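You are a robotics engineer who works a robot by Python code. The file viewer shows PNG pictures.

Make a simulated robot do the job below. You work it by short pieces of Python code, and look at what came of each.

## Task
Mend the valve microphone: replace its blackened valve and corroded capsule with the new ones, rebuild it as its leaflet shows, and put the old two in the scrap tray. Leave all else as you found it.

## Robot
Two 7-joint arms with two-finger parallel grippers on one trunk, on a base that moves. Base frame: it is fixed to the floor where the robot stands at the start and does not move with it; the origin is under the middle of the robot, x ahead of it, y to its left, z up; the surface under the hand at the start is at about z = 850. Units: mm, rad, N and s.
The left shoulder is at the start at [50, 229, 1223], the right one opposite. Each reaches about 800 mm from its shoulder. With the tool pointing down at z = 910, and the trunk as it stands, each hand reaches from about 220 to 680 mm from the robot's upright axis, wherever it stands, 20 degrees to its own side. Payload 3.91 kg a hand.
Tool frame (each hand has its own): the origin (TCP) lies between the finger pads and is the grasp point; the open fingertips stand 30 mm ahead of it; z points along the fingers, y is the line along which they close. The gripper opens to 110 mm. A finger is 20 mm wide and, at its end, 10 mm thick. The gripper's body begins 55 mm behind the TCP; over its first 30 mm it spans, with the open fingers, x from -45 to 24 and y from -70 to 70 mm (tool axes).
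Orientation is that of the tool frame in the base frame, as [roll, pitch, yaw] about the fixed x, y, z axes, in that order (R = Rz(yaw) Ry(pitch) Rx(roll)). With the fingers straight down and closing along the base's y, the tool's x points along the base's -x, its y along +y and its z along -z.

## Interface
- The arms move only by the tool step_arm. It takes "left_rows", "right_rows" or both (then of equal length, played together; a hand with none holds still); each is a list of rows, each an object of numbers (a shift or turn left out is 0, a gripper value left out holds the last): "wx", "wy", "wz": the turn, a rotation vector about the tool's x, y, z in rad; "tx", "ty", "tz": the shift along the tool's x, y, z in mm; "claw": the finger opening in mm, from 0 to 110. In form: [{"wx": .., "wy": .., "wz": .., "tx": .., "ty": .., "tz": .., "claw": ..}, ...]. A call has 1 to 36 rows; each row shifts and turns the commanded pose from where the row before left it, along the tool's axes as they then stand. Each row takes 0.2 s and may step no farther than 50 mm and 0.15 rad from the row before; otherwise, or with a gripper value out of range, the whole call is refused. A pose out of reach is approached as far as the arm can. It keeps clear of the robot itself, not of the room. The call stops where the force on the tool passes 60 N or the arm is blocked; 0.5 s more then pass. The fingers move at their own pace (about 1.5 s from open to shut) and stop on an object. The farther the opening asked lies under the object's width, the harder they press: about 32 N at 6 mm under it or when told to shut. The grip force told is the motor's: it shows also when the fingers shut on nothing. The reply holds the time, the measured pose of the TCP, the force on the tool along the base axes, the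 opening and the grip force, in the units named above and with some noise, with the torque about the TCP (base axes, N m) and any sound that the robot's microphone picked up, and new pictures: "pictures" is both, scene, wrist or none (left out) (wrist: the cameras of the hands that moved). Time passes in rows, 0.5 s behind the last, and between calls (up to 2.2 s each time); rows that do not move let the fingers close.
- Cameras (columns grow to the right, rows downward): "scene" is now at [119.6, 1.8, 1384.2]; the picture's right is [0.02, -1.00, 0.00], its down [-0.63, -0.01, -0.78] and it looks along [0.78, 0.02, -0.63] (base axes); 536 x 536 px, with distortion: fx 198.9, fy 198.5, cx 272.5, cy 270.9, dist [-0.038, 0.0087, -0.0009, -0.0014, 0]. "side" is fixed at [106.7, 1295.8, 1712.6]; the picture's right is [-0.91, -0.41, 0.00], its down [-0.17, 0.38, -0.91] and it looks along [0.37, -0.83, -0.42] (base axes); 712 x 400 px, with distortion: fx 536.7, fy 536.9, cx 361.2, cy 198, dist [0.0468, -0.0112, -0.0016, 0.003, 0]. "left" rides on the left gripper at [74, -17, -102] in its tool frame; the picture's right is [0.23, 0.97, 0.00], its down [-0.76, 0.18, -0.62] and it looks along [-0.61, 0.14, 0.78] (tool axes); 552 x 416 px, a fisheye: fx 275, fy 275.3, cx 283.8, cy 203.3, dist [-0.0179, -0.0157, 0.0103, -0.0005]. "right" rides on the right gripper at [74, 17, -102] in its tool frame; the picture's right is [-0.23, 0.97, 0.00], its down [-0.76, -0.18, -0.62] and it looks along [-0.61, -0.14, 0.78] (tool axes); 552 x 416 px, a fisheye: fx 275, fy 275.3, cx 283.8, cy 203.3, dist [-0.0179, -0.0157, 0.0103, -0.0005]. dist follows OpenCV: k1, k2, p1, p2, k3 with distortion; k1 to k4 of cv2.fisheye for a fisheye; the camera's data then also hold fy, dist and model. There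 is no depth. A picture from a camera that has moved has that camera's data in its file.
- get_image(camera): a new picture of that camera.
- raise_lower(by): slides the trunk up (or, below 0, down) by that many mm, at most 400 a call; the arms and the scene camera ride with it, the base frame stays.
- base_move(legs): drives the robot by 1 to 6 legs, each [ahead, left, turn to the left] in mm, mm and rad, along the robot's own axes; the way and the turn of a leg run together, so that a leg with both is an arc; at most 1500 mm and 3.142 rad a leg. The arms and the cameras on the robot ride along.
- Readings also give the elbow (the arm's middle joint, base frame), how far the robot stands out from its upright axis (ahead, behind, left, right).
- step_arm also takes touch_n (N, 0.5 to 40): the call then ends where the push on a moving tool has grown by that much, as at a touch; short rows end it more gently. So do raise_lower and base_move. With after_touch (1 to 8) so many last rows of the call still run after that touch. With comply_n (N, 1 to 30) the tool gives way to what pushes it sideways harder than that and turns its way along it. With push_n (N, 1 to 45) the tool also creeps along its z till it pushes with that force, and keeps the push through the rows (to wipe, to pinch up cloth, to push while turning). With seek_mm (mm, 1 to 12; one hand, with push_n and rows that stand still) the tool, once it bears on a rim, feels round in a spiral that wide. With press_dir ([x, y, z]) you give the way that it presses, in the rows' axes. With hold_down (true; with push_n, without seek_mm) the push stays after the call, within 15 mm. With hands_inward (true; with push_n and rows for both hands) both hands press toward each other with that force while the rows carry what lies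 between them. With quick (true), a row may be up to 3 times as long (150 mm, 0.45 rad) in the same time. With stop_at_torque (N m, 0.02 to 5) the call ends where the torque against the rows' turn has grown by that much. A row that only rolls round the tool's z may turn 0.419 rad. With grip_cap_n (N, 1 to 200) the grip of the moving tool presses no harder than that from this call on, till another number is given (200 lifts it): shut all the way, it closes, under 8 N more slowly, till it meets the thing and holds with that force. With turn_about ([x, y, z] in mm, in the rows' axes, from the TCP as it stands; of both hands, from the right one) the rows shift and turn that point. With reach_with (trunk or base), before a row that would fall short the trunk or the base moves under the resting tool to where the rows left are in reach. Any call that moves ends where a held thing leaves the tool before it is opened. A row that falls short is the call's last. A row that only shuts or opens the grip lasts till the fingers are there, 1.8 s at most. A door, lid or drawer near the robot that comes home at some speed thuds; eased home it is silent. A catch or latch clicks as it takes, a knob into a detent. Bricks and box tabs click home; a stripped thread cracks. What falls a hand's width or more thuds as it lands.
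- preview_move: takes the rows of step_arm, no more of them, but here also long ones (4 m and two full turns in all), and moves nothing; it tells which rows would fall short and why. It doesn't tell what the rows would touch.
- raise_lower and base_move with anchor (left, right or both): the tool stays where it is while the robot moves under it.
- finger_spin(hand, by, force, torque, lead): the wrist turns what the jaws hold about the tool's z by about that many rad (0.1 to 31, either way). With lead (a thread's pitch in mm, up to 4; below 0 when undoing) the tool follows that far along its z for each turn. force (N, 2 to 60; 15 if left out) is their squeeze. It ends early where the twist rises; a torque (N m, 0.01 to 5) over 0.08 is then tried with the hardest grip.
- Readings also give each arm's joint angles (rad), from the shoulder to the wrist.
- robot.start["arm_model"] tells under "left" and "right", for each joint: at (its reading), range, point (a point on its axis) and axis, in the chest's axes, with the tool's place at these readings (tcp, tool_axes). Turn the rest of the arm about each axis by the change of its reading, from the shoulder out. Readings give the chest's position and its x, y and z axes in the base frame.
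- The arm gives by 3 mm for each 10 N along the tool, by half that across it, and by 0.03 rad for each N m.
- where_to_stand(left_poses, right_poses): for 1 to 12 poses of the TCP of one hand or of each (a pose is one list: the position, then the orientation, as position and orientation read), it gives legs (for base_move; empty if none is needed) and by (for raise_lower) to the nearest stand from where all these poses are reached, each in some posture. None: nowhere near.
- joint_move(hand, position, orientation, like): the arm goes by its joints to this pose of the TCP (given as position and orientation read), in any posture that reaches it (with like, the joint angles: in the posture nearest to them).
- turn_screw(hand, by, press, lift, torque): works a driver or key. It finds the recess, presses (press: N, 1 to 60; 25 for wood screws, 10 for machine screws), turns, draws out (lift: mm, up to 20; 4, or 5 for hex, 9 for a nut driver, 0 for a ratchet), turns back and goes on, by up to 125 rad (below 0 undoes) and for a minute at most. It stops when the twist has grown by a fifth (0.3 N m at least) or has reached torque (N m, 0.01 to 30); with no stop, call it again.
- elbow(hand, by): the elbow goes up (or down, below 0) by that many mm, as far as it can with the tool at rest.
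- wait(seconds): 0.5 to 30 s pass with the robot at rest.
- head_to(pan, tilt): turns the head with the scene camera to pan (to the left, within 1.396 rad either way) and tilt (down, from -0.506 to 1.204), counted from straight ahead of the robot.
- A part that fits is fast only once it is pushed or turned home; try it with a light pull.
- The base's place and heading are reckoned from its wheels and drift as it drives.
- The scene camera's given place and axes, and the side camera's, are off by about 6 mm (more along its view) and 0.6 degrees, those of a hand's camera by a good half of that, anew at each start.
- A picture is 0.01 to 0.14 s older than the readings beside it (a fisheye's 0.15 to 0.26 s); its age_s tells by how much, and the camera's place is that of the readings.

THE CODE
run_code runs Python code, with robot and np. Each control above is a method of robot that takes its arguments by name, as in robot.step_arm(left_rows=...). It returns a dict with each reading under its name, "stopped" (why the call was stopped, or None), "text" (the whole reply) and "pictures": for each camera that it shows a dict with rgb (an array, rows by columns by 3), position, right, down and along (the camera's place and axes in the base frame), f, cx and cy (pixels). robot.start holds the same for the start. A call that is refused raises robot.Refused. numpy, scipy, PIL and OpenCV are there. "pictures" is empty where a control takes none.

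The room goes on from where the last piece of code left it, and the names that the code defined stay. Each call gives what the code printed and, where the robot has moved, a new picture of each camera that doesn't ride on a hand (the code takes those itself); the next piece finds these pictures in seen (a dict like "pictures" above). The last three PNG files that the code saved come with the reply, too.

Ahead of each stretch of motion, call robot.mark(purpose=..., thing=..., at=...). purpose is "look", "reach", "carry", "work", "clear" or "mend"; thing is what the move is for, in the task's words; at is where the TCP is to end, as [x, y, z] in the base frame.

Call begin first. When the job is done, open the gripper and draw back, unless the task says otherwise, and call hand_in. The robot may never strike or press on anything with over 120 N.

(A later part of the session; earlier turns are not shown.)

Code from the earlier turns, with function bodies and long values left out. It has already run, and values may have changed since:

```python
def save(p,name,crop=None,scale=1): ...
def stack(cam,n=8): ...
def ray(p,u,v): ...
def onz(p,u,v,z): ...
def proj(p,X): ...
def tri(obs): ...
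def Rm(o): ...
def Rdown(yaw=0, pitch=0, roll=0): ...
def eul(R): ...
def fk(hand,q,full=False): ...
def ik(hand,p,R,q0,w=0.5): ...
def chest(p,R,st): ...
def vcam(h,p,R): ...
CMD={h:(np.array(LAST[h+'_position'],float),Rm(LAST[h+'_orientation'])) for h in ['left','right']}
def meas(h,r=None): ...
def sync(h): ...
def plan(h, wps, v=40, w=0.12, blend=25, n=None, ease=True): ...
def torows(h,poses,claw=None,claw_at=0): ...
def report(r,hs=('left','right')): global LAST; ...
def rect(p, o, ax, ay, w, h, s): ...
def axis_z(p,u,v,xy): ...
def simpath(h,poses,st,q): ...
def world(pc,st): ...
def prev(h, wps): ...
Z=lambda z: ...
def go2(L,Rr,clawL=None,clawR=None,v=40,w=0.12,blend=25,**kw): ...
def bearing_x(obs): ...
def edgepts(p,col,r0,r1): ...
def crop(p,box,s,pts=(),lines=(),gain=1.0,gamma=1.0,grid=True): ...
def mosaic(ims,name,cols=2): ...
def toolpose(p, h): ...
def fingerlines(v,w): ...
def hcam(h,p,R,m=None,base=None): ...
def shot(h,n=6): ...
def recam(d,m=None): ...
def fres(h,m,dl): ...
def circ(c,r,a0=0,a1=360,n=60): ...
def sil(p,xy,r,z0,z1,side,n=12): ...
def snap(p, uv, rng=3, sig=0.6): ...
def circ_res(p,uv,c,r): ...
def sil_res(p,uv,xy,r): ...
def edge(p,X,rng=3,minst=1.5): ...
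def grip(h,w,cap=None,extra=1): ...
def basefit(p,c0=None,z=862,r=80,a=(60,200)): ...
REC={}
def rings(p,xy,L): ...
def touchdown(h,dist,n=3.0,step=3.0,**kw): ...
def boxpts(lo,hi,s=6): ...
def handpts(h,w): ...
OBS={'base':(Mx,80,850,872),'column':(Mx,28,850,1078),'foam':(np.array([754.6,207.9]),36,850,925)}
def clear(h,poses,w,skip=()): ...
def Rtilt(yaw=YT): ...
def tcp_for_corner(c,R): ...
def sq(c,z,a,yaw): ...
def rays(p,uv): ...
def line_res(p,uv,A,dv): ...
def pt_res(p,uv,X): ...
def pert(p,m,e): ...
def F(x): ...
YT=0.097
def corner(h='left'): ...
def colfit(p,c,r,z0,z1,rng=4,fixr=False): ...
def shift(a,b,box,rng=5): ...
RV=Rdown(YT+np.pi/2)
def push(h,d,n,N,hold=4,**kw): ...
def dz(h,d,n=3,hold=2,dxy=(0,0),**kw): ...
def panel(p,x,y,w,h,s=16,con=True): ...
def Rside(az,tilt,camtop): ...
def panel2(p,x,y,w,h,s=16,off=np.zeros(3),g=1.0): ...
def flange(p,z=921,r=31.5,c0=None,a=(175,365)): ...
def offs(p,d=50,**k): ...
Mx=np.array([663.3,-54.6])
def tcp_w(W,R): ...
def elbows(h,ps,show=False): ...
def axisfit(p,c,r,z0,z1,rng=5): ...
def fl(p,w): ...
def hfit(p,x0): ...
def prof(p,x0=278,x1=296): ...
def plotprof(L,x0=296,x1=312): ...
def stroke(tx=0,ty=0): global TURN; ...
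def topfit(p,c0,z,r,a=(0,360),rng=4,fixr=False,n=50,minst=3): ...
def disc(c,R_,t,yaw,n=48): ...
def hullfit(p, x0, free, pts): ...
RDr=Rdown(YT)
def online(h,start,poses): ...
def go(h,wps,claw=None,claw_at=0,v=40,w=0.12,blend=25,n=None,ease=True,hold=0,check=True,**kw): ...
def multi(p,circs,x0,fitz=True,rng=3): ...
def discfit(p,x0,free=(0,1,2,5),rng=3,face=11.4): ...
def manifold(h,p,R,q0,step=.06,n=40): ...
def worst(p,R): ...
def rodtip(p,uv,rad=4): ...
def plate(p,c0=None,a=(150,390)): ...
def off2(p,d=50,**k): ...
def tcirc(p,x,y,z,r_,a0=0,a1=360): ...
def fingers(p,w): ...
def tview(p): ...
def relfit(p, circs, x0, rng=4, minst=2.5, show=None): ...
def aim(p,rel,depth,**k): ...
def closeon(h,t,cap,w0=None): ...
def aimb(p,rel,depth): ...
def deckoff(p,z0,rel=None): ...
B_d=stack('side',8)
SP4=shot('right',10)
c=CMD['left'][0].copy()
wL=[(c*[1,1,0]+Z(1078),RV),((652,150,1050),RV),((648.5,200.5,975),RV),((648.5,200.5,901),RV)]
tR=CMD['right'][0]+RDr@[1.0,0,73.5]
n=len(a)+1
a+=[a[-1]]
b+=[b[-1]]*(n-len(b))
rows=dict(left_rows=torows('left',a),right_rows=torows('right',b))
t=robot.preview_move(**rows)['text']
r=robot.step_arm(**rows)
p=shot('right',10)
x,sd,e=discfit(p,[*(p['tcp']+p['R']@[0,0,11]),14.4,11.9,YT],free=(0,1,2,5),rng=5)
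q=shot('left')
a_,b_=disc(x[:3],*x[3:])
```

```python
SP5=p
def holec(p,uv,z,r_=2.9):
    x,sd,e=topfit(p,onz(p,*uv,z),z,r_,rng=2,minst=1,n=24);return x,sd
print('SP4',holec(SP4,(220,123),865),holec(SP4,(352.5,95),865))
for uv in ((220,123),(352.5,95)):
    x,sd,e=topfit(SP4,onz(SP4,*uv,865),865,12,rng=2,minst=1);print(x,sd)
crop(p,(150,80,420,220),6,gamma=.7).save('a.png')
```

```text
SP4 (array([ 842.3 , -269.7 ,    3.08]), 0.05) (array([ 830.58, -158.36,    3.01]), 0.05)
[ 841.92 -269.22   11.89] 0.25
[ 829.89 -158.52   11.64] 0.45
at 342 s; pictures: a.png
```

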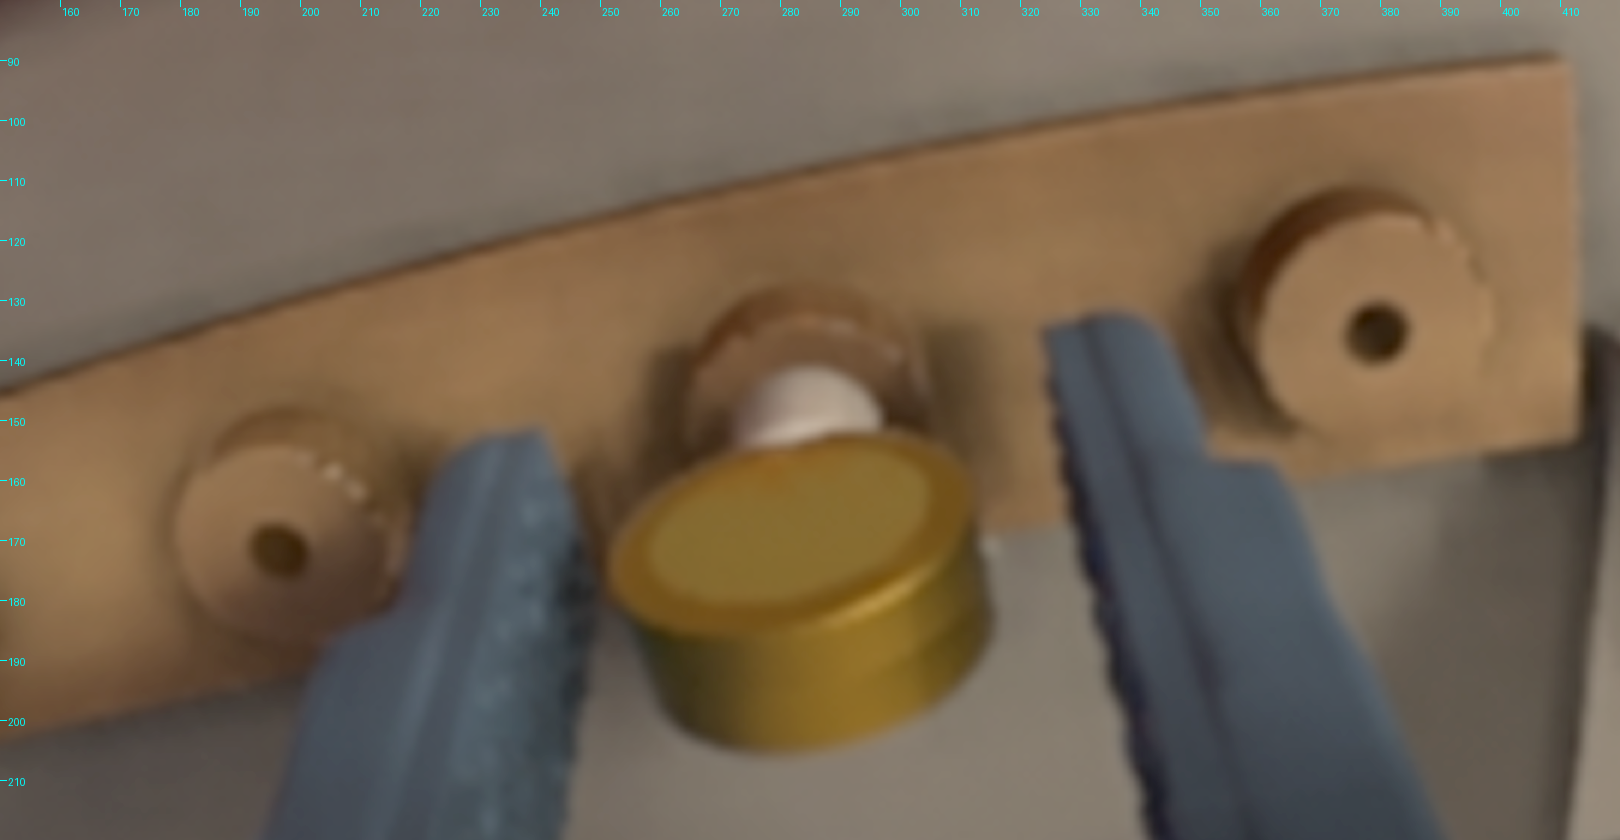

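```python
def holes(p,uvs,z):
    return [holec(p,uv,z)[0][:2] for uv in uvs]
def pair(p,uvs,z):
    a,b=holes(p,uvs,z);return np.linalg.norm(a-b),np.r_[(a+b)/2,z]
U4=((220,123),(352.5,95));U5=((196.5,171.7),(379.3,135.3))
for z in (862,864,866,868):
    d4,m4=pair(SP4,U4,z);d5,m5=pair(SP5,U5,z);print(z,round(d4,2),round(d5,2),m4,m5,SP5['R'].T@(m5-SP5['tcp']))
def stemfit(p,zs):
    q=tview(p);out=[]
    for z in zs:
        x,sd,e=topfit(q,(0,0),-z,6.3,a=(-65,65),rng=4,fixr=True,n=20,minst=2);out.append((z,round(x[0],2),round(-x[1],2),sd))
    return out
print('new',stemfit(SP5,(33,35,37,39)));print('old',stemfit(REC['capsule0']['held'],(33,35,37,39)))
qq=REC['capsule0']['img'];
for z in (1023,1025,1027):
    x,sd,e=topfit(qq,Mx,z,7.7,a=(120,240),rng=3,fixr=True,n=20);x2,sd2,e=topfit(qq,Mx,z-3,23.5,a=(110,260),rng=3,fixr=True);print(z,qq['R'].T@(np.r_[x[:2],z]-qq['tcp']),sd,qq['R'].T@(np.r_[x2[:2],z]-qq['tcp']),sd2)
```

```text
862 113.53 114.66 [ 837.44 -214.18  862.  ] [ 837.22 -213.57  862.  ] [-1.86 -1.11 40.31]
864 112.48 113.06 [ 836.77 -214.08  864.  ] [ 836.17 -213.42  864.  ] [-0.82 -0.87 38.31]
866 111.42 111.45 [ 836.1  -213.98  866.  ] [ 835.11 -213.26  866.  ] [ 0.21 -0.62 36.31]
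868 110.38 109.85 [ 835.43 -213.88  868.  ] [ 834.05 -213.11  868.  ] [ 1.26 -0.39 34.31]
new [(33, np.float64(1.95), np.float64(0.9), 0.45), (35, np.float64(1.03), np.float64(0.67), 0.46), (37, np.float64(0.1), np.float64(0.45), 0.44), (39, np.float64(-0.81), np.float64(0.23), 0.44)]
old [(33, np.float64(1.94), np.float64(0.91), 0.44), (35, np.float64(1.0), np.float64(0.72), 0.43), (37, np.float64(0.07), np.float64(0.53), 0.43), (39, np.float64(-0.89), np.float64(0.32), 0.43)]
1023 [-0.32  0.08 39.3 ] 0.19 [-0.34 -0.82 39.3 ] 0.52
1025 [ 0.56  0.28 37.3 ] 0.17 [ 0.26 -0.74 37.3 ] 0.57
1027 [ 1.47  0.44 35.3 ] 0.18 [ 0.77 -0.87 35.3 ] 0.58
at 342 s; pictures: none, as the robot has not moved
```

```python
grip('right',0,cap=22)
REC['capsule']=dict(board=meas('right'),img=shot('right'))
robot.mark(purpose='carry',thing='new capsule',at=[663,-53,1062])
c=CMD['right'][0].copy()
r=go('right',[(c+Z(14),RDr)],n=5,ease=False,touch_n=10)
assert not r['stopped']
wR=[(c+Z(75),RDr),((770,-120,1090),RDr),((662.8,-53,1100),RDr),((662.8,-53,1079),RDr)]
ps=plan('right',wR,v=[30,40,35,9],blend=22);e_=elbows('right',ps);print(e_,clear('right',ps,30,skip=('capsN','valveN')));assert e_[1]>-3
r=go('right',wR,v=[30,40,35,9],blend=22,hold=2)
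p=shot('right',10);REC['capsule']['hover']=p
def sock(p,z=1025):
    x,sd,e=topfit(p,Mx,z,7.7,a=(110,250),rng=4,fixr=True,n=24);x2,sd2,e=topfit(p,x,z-3,23.5,a=(100,260),rng=3,fixr=True)
    return (p['R'].T@(np.r_[x[:2],z]-p['tcp'])).round(2),sd,(p['R'].T@(np.r_[x2[:2],z]-p['tcp'])).round(2),sd2
print('now',sock(p),stemfit(p,(37,)));print('old up',sock(REC['capsule0']['up16']));print('old seated',sock(REC['capsule0']['img']))
mosaic([crop(p,(215,80,365,240),5,gamma=.7),crop(REC['capsule0']['up16'],(215,80,365,240),5,gamma=.7)],'a.png')
```

```text
right p [ 835.3 -212.3  902.4] err [0.8 1.3 0.9] rot [-9.  1.  6.] F [-0.4, 0.2, 0.3] T [0.01, -0.02, 0.0] w 28.7 g 19.2 elb [548.4, -265.7, 1172.9]
  >> right joints allow a turn about the tool's z of: [2.793, -3.142]
right p [ 836.  -214.1  916.5] err [ 1.5 -0.5  1. ] rot [-9.  1.  6.] F [-0.5, -1.0, -0.8] T [0.02, 0.01, -0.03] w 28.7 g 19.0 elb [551.8, -271.5, 1180.0]
  >> right joints allow a turn about the tool's z of: [2.793, -3.142]
('elbow end [ 523. -319. 1262.], wall margin 4, low 1180, err 0.0', np.float64(3.7282645702519517)) {}
right p [ 664.1  -53.3 1079.2] err [ 1.3 -0.3  0.2] rot [-9.  3.  6.] F [0.1, -0.3, -0.9] T [-0.03, -0.01, -0.01] w 28.7 g 19.9 elb [525.2, -317.3, 1267.4]
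  >> right joints allow a turn about the tool's z of: [1.92, -4.014]
now (array([ 3.21, -0.08, 54.22]), 0.26, array([ 2.89, -0.14, 54.22]), 0.47) [(37, np.float64(0.94), np.float64(-0.33), 0.39)]
old up (array([-0.2 ,  0.23, 53.8 ]), 0.32, array([ 0.1 ,  0.15, 53.8 ]), 0.52)
old seated (array([ 0.59,  0.26, 37.3 ]), 0.2, array([ 0.35, -0.41, 37.3 ]), 0.63)
at 348 s; pictures: scene, side, a.png
```

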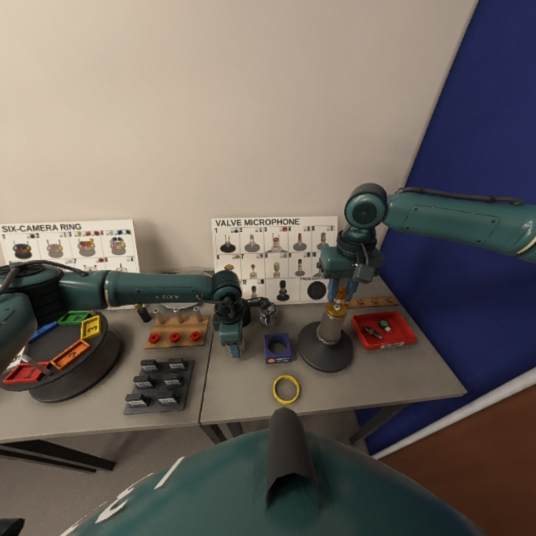

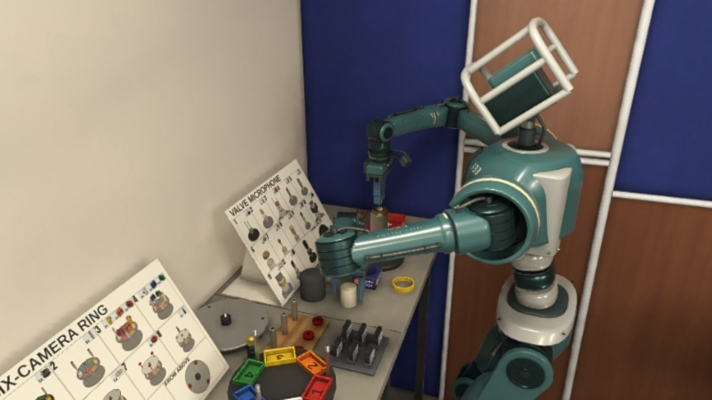

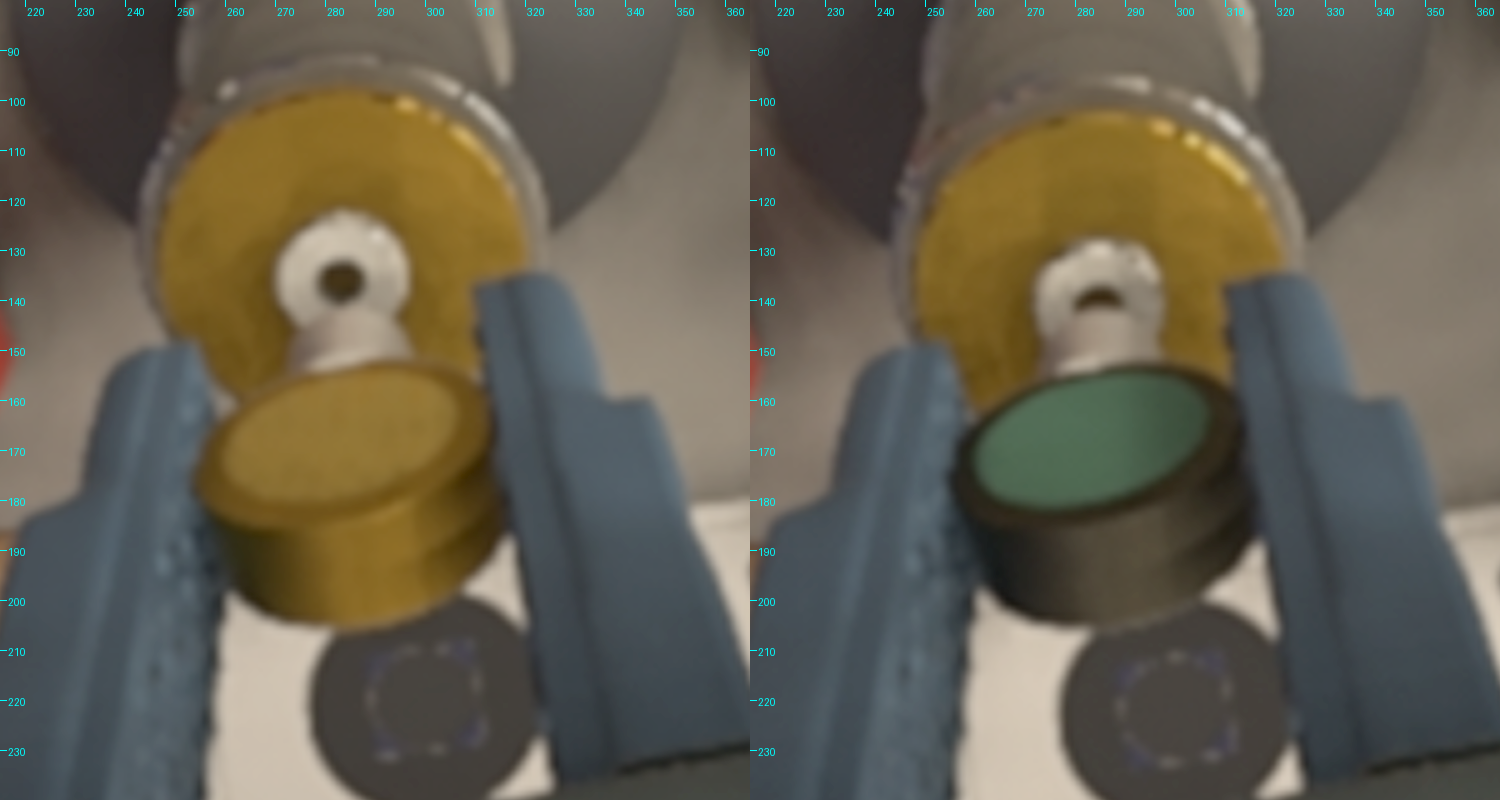

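```python
r=go('right',[(CMD['right'][0]+RDr@[1.8,-.2,6.5],RDr)],n=3,ease=False,hold=1)
p=shot('right',10);print('now',sock(p))
crop(p,(235,90,335,190),8,gamma=.7).save('a.png')
```

```text
right p [ 661.7  -52.2 1073.6] err [0.67 1.17 1.1 ] rot [-9.  1.  6.] F [0.1, 0.3, -0.4] T [-0.03, 0.01, 0.01] w 28.7 g 19.1 elb [527.3, -319.0, 1265.5]
  >> right joints allow a turn about the tool's z of: [1.92, -4.014]
now (array([-3.45, -3.76, 48.63]), 0.83, array([-2.72, -4.16, 48.63]), 0.86)
at 349 s; pictures: scene, side, a.png
```

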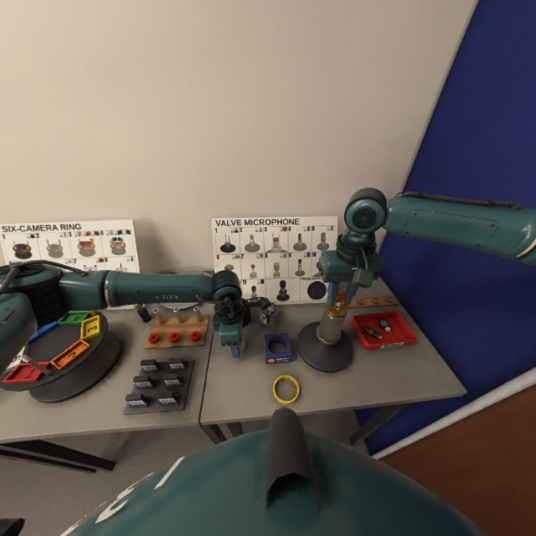

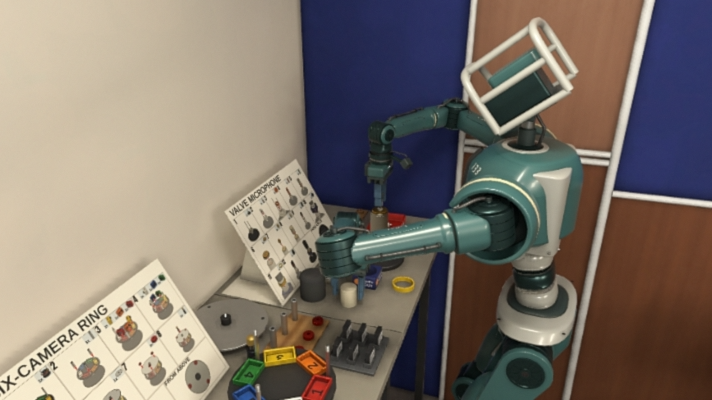

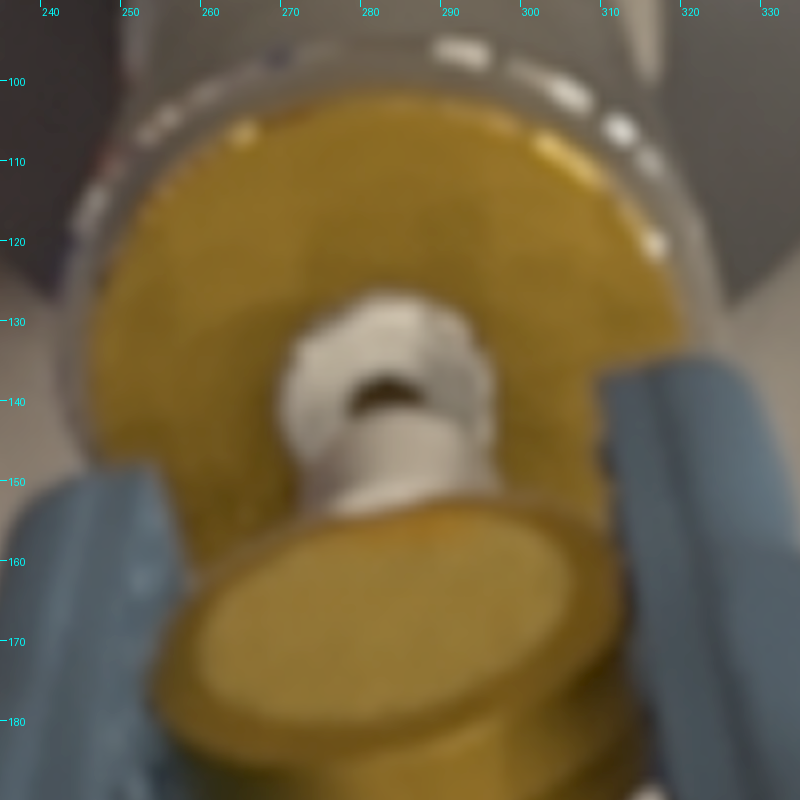

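```python
def sock2(p,uv,d0):
    q=tview(p);X=onz(q,*uv,-d0)
    cs=[(-3,23.5,(-85,85)),(0,7.7,(-75,75)),(0,3.15,(-50,50))]
    ims=[];o,sd=relfit(p,cs,(X[0],-X[1],d0),rng=2.5,minst=2,show=ims)
    x,sd2,e=topfit(q,X,-d0,7.7,a=(-75,75),rng=2.5,fixr=True,n=24)
    return o,sd,'fixed depth',np.array([x[0],-x[1]]),ims[0]
res=[sock2(p,(283.4,139.5),48.6),sock2(REC['capsule']['hover'],(283.5,136),54.2),sock2(REC['capsule0']['up16'],(285,141.5),53.8)]
for a in res: print(a[:4])
mosaic([a[4] for a in res[:2]],'a.png')
```

```text
(array([ 3.67, -0.09, 43.83]), 0.43, 'fixed depth', array([ 2.65, -0.18]))
(array([ 3.91,  0.08, 50.43]), 0.43, 'fixed depth', array([ 3.24, -0.15]))
(array([ 2.58,  0.67, 45.49]), 0.4, 'fixed depth', array([-0.17,  0.16]))
at 349 s; pictures: a.png
```

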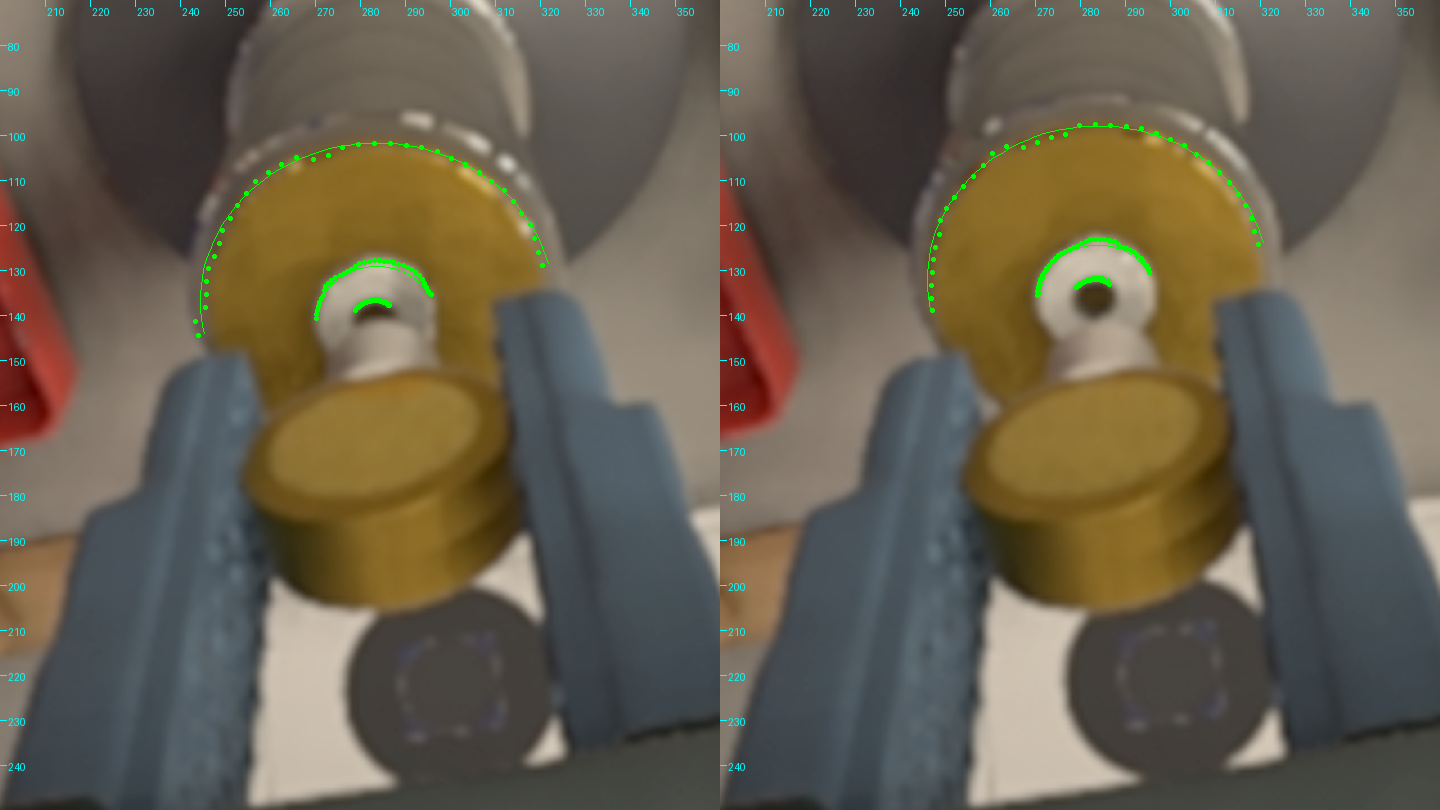

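```python
robot.mark(purpose='work',thing='new capsule',at=[661,-53,1062])
r=go('right',[(CMD['right'][0]+RDr@[1.3,-.2,1.0],RDr)],n=1,ease=False,hold=0)
r=robot.step_arm(right_rows=[dict()]*4,push_n=10,seek_mm=3);report(r,['right']);sync('right')
p=shot('right',10);S_=stack('scene',12)
mosaic([crop(p,(215,80,365,240),5,gamma=.7),crop(REC['capsule0']['img'],(215,80,365,240),5,gamma=.7)],'a.png');crop(S_,(310,270,380,340),11,gamma=.7).save('b.png')
```

```text
right p [ 660.5  -52.2 1072.5] err [0.75 1.5  1.  ] rot [-9.  1.  6.] F [-0.8, 1.0, 0.0] T [0.02, 0.03, -0.02] w 28.7 g 19.5 elb [522.6, -321.2, 1267.1]
  >> right joints allow a turn about the tool's z of: [1.92, -4.014]
STOPPED: stopped in row 4 (right hand): it sank and bears again, or is held from two sides; the commanded pose is now the measured one
right p [ 662.2  -53.4 1061.7] err [ 2.45  0.3  -9.8 ] rot [ 8. -3.  4.] F [-3.2, -0.4, -0.8] T [0.03, 0.01, -0.01] w 28.7 g 18.7 elb [522.0, -323.6, 1255.2]
  >> right joints allow a turn about the tool's z of: [1.92, -4.014] | the right tool went since the first touch: [2.0, -1.1, -7.8] | heard: snap | stopped in row 4 (right hand): it sank and bears again, or is held from two sides; the commanded pose is now the measured one
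at 357 s; pictures: scene, side, a.png, b.png
```

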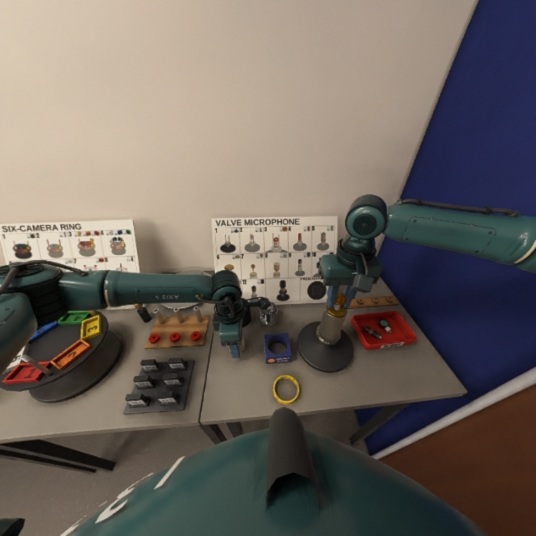

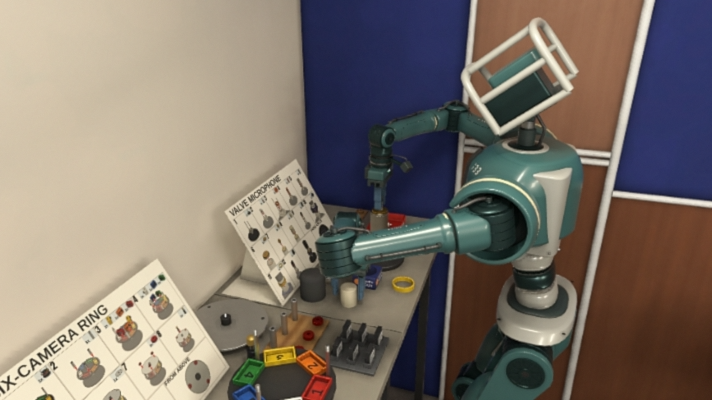

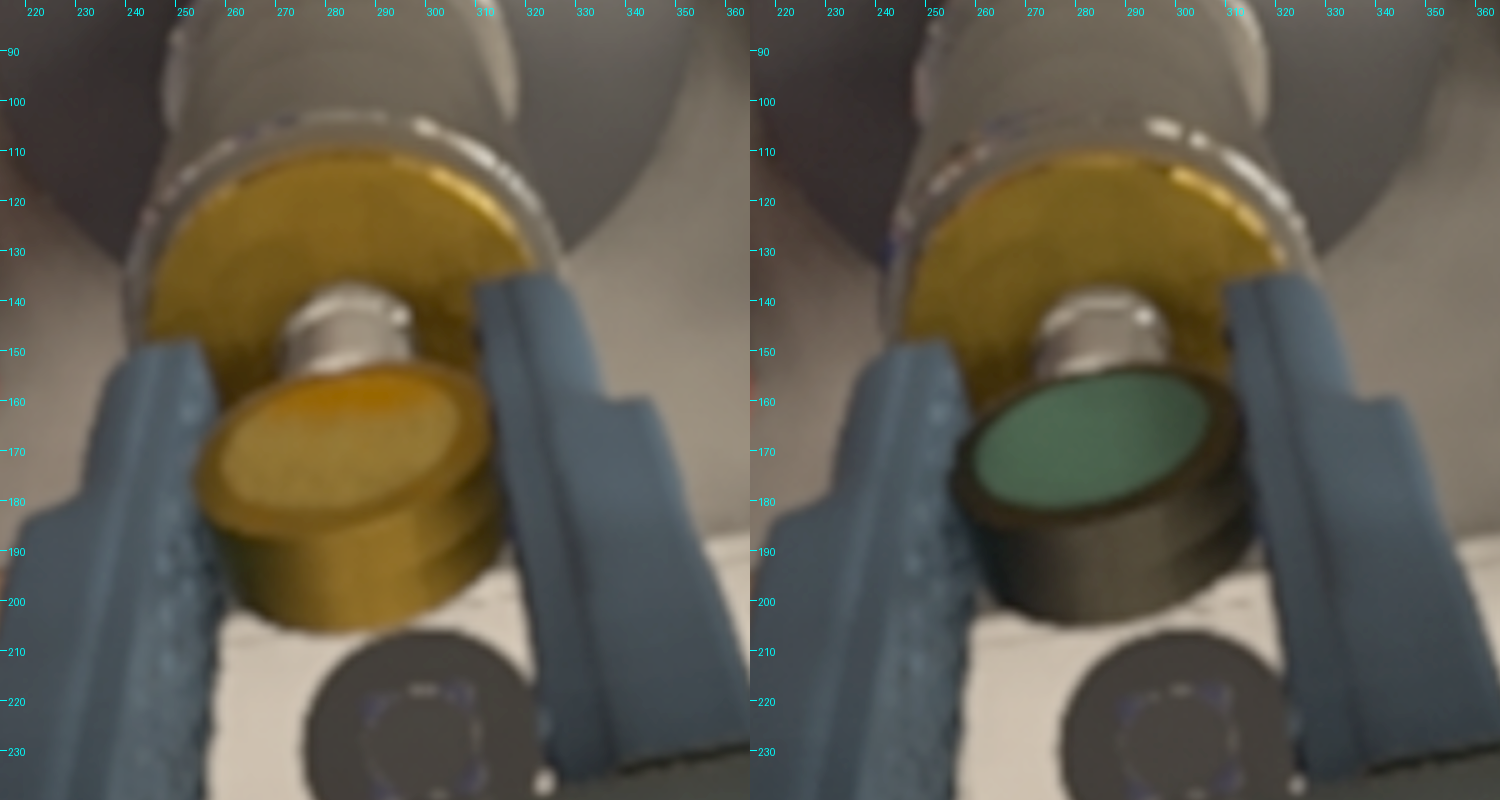

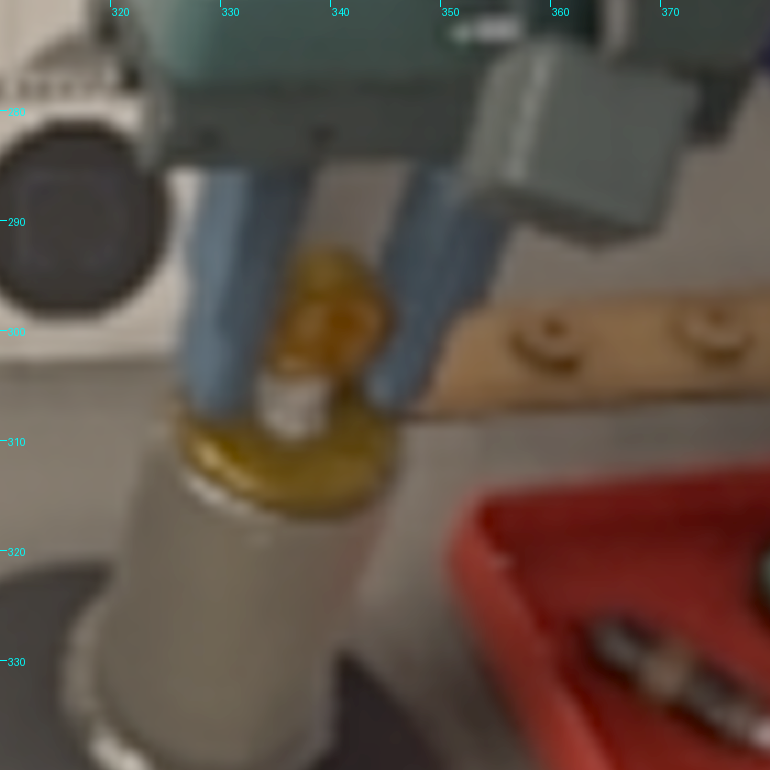

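```python
r=go('right',[(CMD['right'][0]+[-.4,0,3],None)],n=6,ease=False,touch_n=2.5,check=False)
CP=[(0,21.8,(110,250)),(-51,21.8,(-70,70))]
ims=[];q=shot('left')
for k in ('img','timg','oimg'): print(k,relfit(REC['cap'][k],CP,(0,0,-1),show=ims if k=='oimg' else None))
relC,sd=relfit(q,CP,(0,1.5,-1),show=ims);print('now',relC,sd);mosaic(ims,'a.png')
print('held',relfit(REC['capsule0']['l'],CP,(0,0,-1)))
```

```text
STOPPED: stopped in row 6 (right hand): the force on the tool changed by as much as was asked; the commanded pose now lies on the row's line, as far along as the tool got
right p [ 662.1  -53.4 1061.7] err [-0.1   0.   -0.01] rot [ 2. -3. -1.] F [0.6, 0.7, -0.1] T [0.03, -0.03, -0.01] w 28.7 g 19.0 elb [522.1, -324.6, 1260.3]
  >> right joints allow a turn about the tool's z of: [1.92, -4.014] | stopped in row 6 (right hand): the force on the tool changed by as much as was asked; the commanded pose now lies on the row's line, as far along as the tool got
img (array([ 3.41, -1.48, -4.69]), 0.36)
timg (array([ 2.42, -0.3 , -3.91]), 0.31)
oimg (array([ 2.04, -0.26, -3.33]), 0.25)
now [ 1.09  1.55 -1.29] 0.22
held (array([ 1.94, -0.52, -2.77]), 0.25)
at 359 s; pictures: scene, side, a.png
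```

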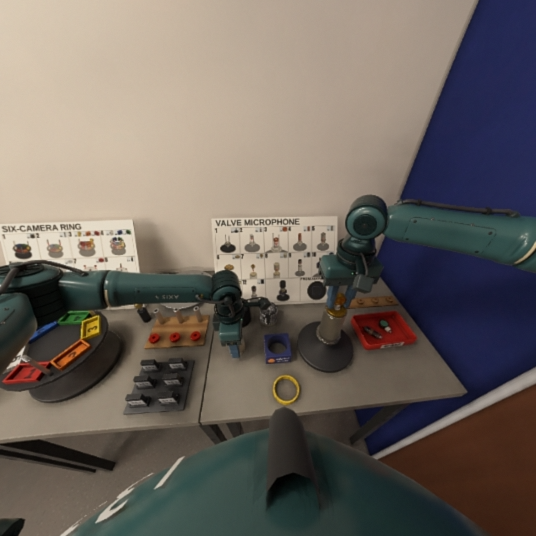

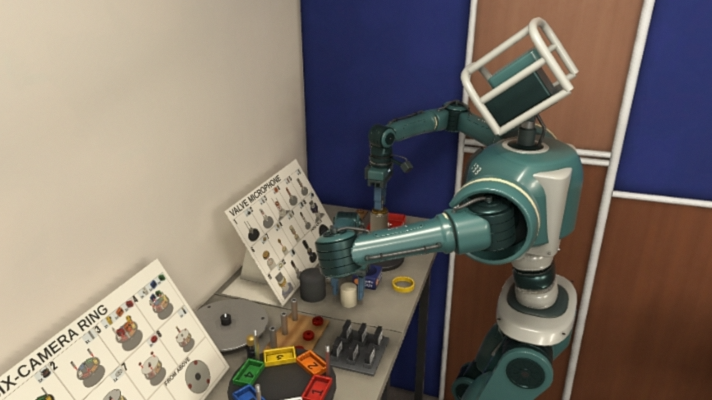

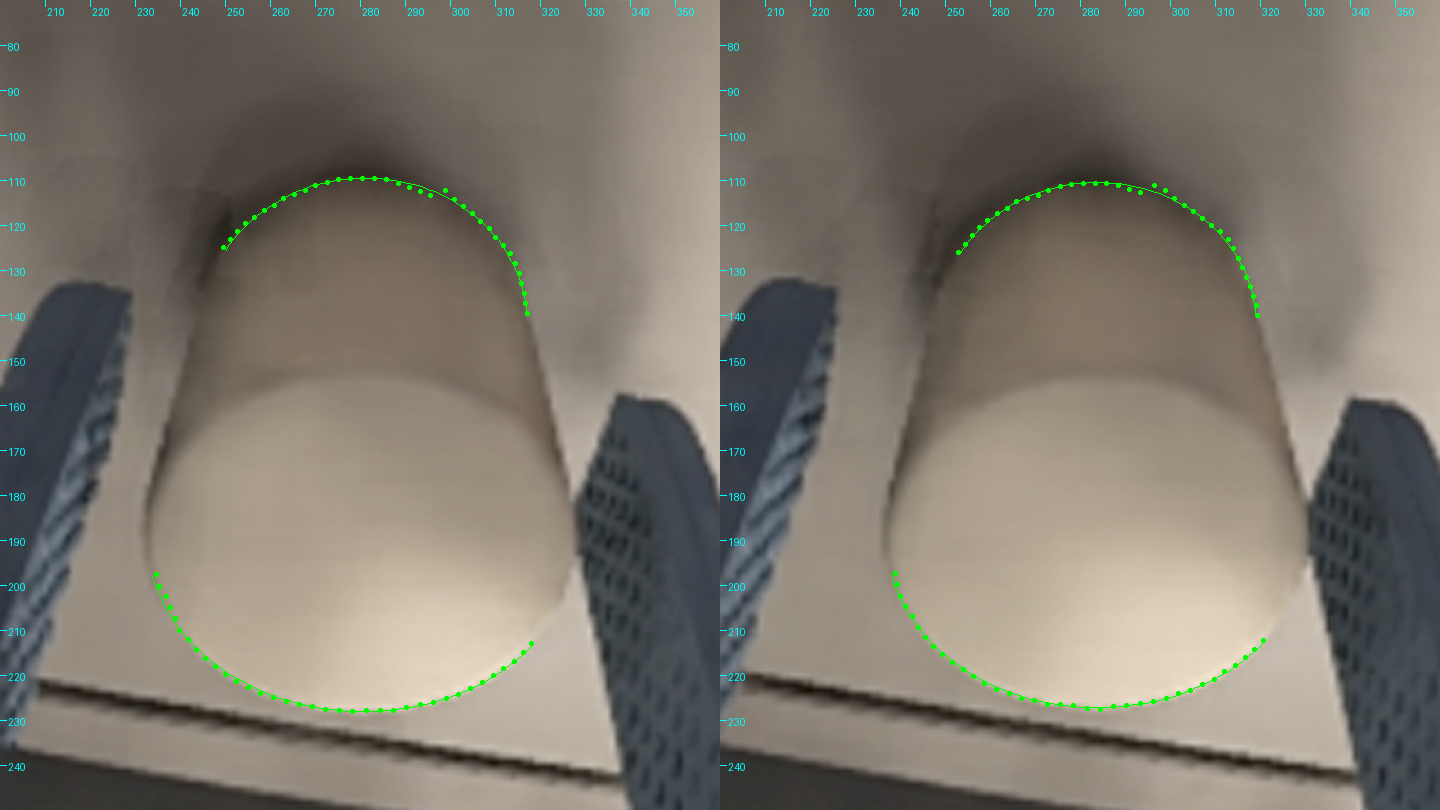

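```python
robot.mark(purpose='clear',thing='new capsule',at=[835,-214,995])
d_=dict(tx=-.3,ty=1.3,tz=0.5,claw=52)
r=robot.step_arm(left_rows=[d_,dict(claw=0),dict()],right_rows=[dict(claw=44),dict(),dict()],grip_cap_n=18);CMD['left']=(CMD['left'][0]+RV@[-.3,1.3,.5],RV);report(r)
REC['capsule']['done']=shot('right');REC['cap']['img2']=shot('left')
c=CMD['right'][0].copy()
wR=[(c*[1,1,0]+Z(1112),RDr),((780,-130,1090),RDr),((835,-214,995),RDr)]
b=plan('right',wR,v=[22,42,40],blend=14);e_=elbows('right',b);print(e_);assert e_[1]>-3
cl=CMD['left'][0].copy()
wL=[(cl+Z(90),RV),((655,110,1130),RV),((663.3,-55.4,1142),RV),((663.3,-55.4,1122),RV)]
a=plan('left',wL,v=[25,36,32,9],blend=22);a+=[a[-1]]*2;b+=[b[-1]]*(len(a)-len(b))
rows=dict(left_rows=torows('left',a),right_rows=torows('right',b))
t=robot.preview_move(**rows)['text'];assert 'every row' in t,t
robot.mark(purpose='carry',thing='inner cap',at=[663.3,-55,1072])
r=robot.step_arm(**rows);CMD['left']=a[-1];CMD['right']=b[-1];report(r)
p=shot('left');relC,sd=relfit(p,CP,(1,0,-2));print(relC,sd,flange(p),offs(p))
crop(p,(200,40,360,240),5,gamma=.7).save('a.png')
```

```text
left p [648.8 198.9 902.7] err [ 1.62 -1.77  2.2 ] rot [-1.  1.  2.] F [-0.7, -0.1, -0.2] T [0.0, 0.03, 0.02] w 42.9 g 15.0 elb [540.9, 467.6, 1169.9]
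right p [ 663.5  -53.4 1060.9] err [ 1.3   0.   -0.81] rot [ 2. -3. -1.] F [-0.3, 0.3, 0.0] T [-0.01, 0.0, -0.02] w 43.8 g 0.1 elb [524.2, -319.2, 1253.2]
  >> left joints allow a turn about the tool's z of: [2.793, -3.316] | right joints allow a turn about the tool's z of: [1.92, -4.014]
('elbow end [ 545. -289. 1215.], wall margin 2, low 1215, err 0.0', np.float64(1.7640918194379651))
left p [ 666.4  -55.7 1123.1] err [ 3.1 -0.3  1.1] rot [-1. -1.  2.] F [0.0, 0.4, -0.2] T [0.03, 0.01, 0.02] w 43.1 g 15.9 elb [565.7, 227.1, 1280.4]
right p [ 834.4 -211.4  996.1] err [-0.6  2.6  1.1] rot [ 2. -4.  4.] F [-0.1, -1.6, 0.3] T [0.03, 0.02, 0.02] w 43.8 g 0.1 elb [545.2, -287.4, 1215.8]
  >> left joints allow a turn about the tool's z of: [2.793, -3.142] | right joints allow a turn about the tool's z of: [2.793, -3.142]
[ 0.93 -0.58 -0.86] 0.16 (array([664.33, -53.96]), 0.54) [ 2.11 -1.79]
at 364 s; pictures: scene, side, a.png
```

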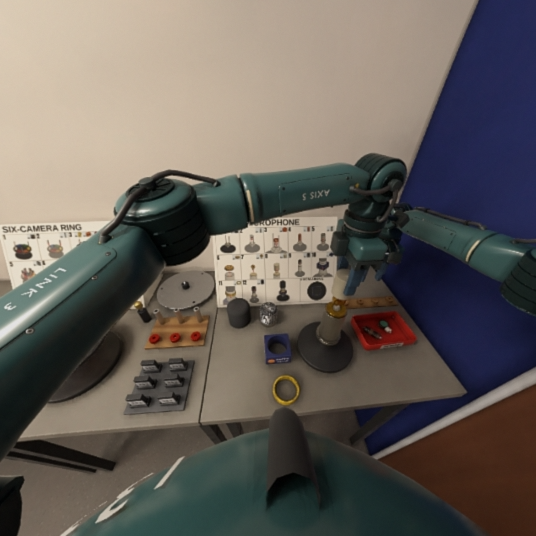

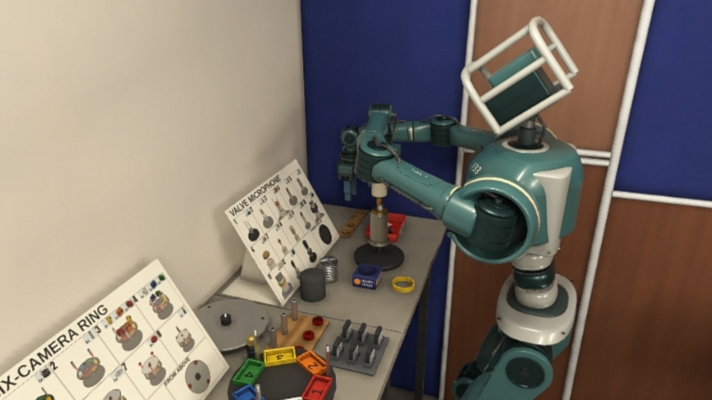

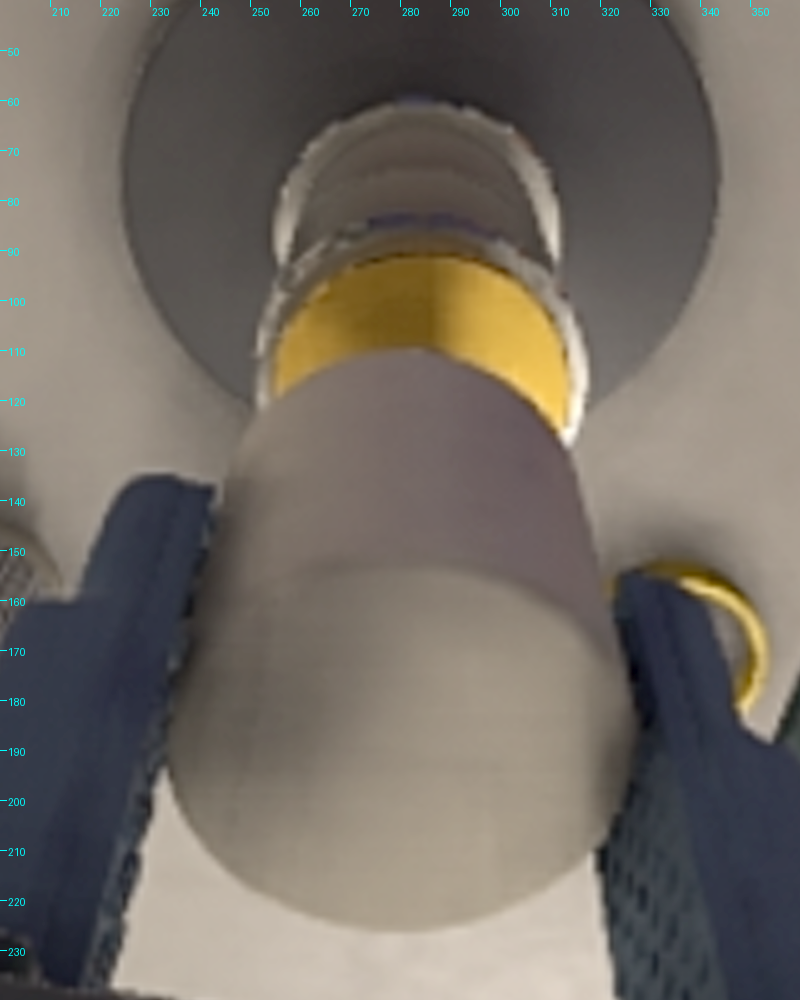

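```python
r=go('left',[((661.6,-53.6,1118),RV),((661.6,-53.6,1078),RV)],n=11,ease=False,touch_n=3,blend=.1)
p=shot('left')
def capoff(p):
    rel,sd=relfit(p,CP,(1,0,-1));X=p['tcp']+p['R']@[rel[0],rel[1],rel[2]+51]
    x,sd2,e=topfit(p,flange(p)[0],1017.4,27,a=(200,350),rng=2,fixr=True)
    return rel,'vs flange',(X[:2]-flange(p)[0]).round(2),'vs deck',(X[:2]-x[:2]).round(2),sd2,X[2]
print(capoff(p));print('as found',capoff(REC['cap']['img']))
mosaic([crop(p,(220,60,340,170),7,gamma=.7),crop(REC['cap']['img'],(220,60,340,170),7,gamma=.7)],'a.png')
```

```text
left p [ 664.8  -53.8 1080. ] err [ 3.2 -0.2  2. ] rot [-1.  1.  2.] F [0.0, -0.8, -0.9] T [-0.02, 0.02, 0.0] w 43.1 g 15.7 elb [572.6, 231.3, 1258.3]
  >> left joints allow a turn about the tool's z of: [2.793, -3.142]
(array([ 1.02, -0.57, -0.92]), 'vs flange', array([ 1.81, -1.53]), 'vs deck', array([ 2.67, -2.46]), 0.42, np.float64(1029.9242986129957))
as found (array([ 3.41, -1.49, -4.7 ]), 'vs flange', array([-0.44, -0.98]), 'vs deck', array([-0.72, -1.2 ]), 0.67, np.float64(1024.712685654449))
at 367 s; pictures: scene, side, a.png
```

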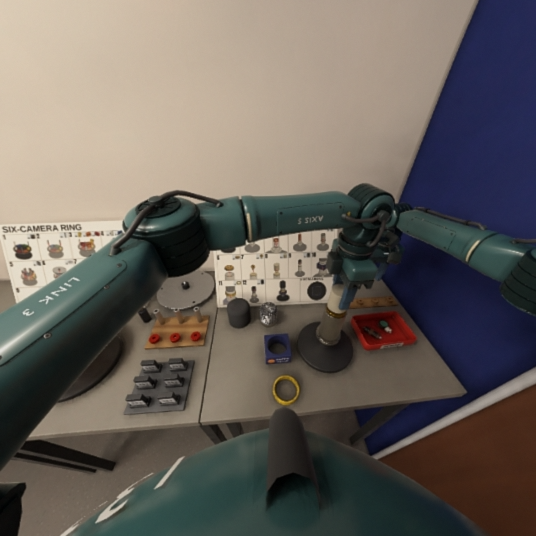

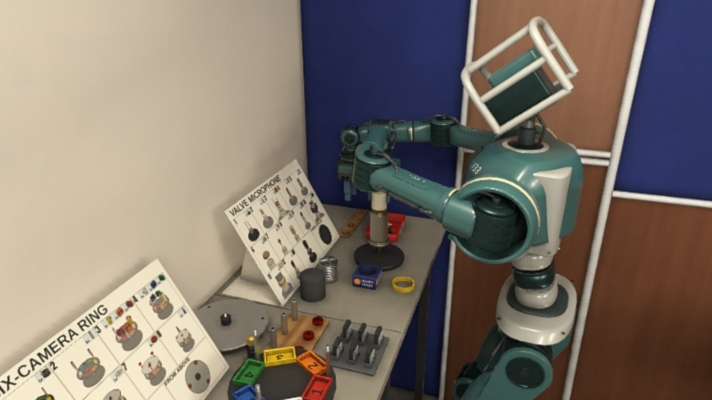

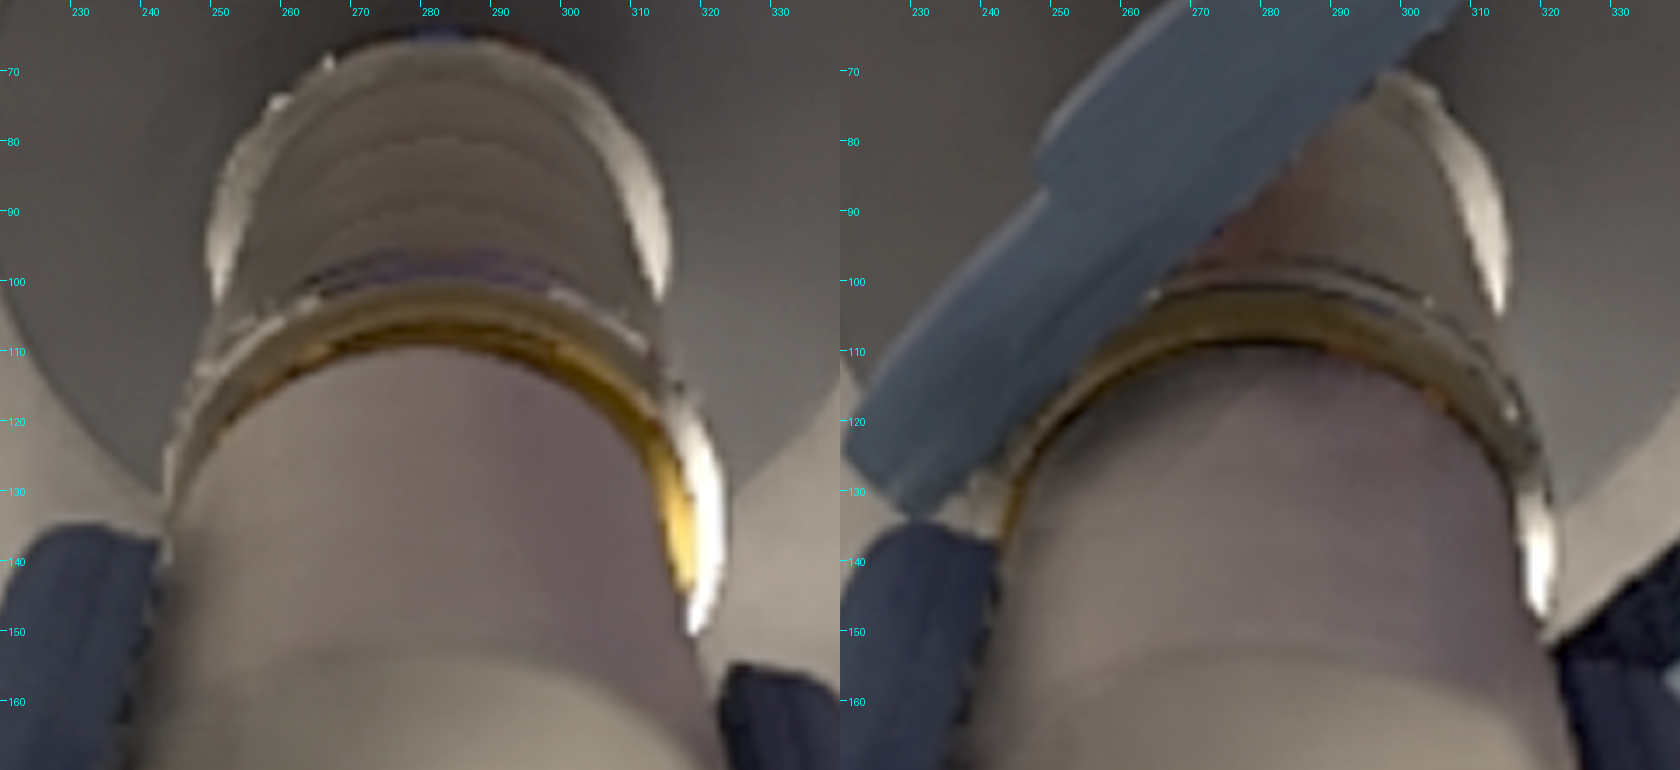

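```python
r=go('left',[((659.8,-52.1,1073),RV)],n=3,ease=False,hold=1)
p=shot('left');print(capoff(p))
crop(p,(220,60,340,170),7,gamma=.7).save('a.png')
```

```text
left p [ 662.4  -52.  1073.8] err [2.6 0.1 0.8] rot [-1.  1.  2.] F [0.1, -0.5, 0.0] T [-0.02, 0.01, -0.02] w 43.1 g 15.5 elb [572.3, 233.6, 1258.6]
  >> left joints allow a turn about the tool's z of: [2.793, -3.142]
(array([ 0.9 , -0.59, -0.77]), 'vs flange', array([-0.08,  0.94]), 'vs deck', array([0.63, 0.2 ]), 0.6, np.float64(1023.5701846972235))
at 368 s; pictures: scene, side, a.png
```

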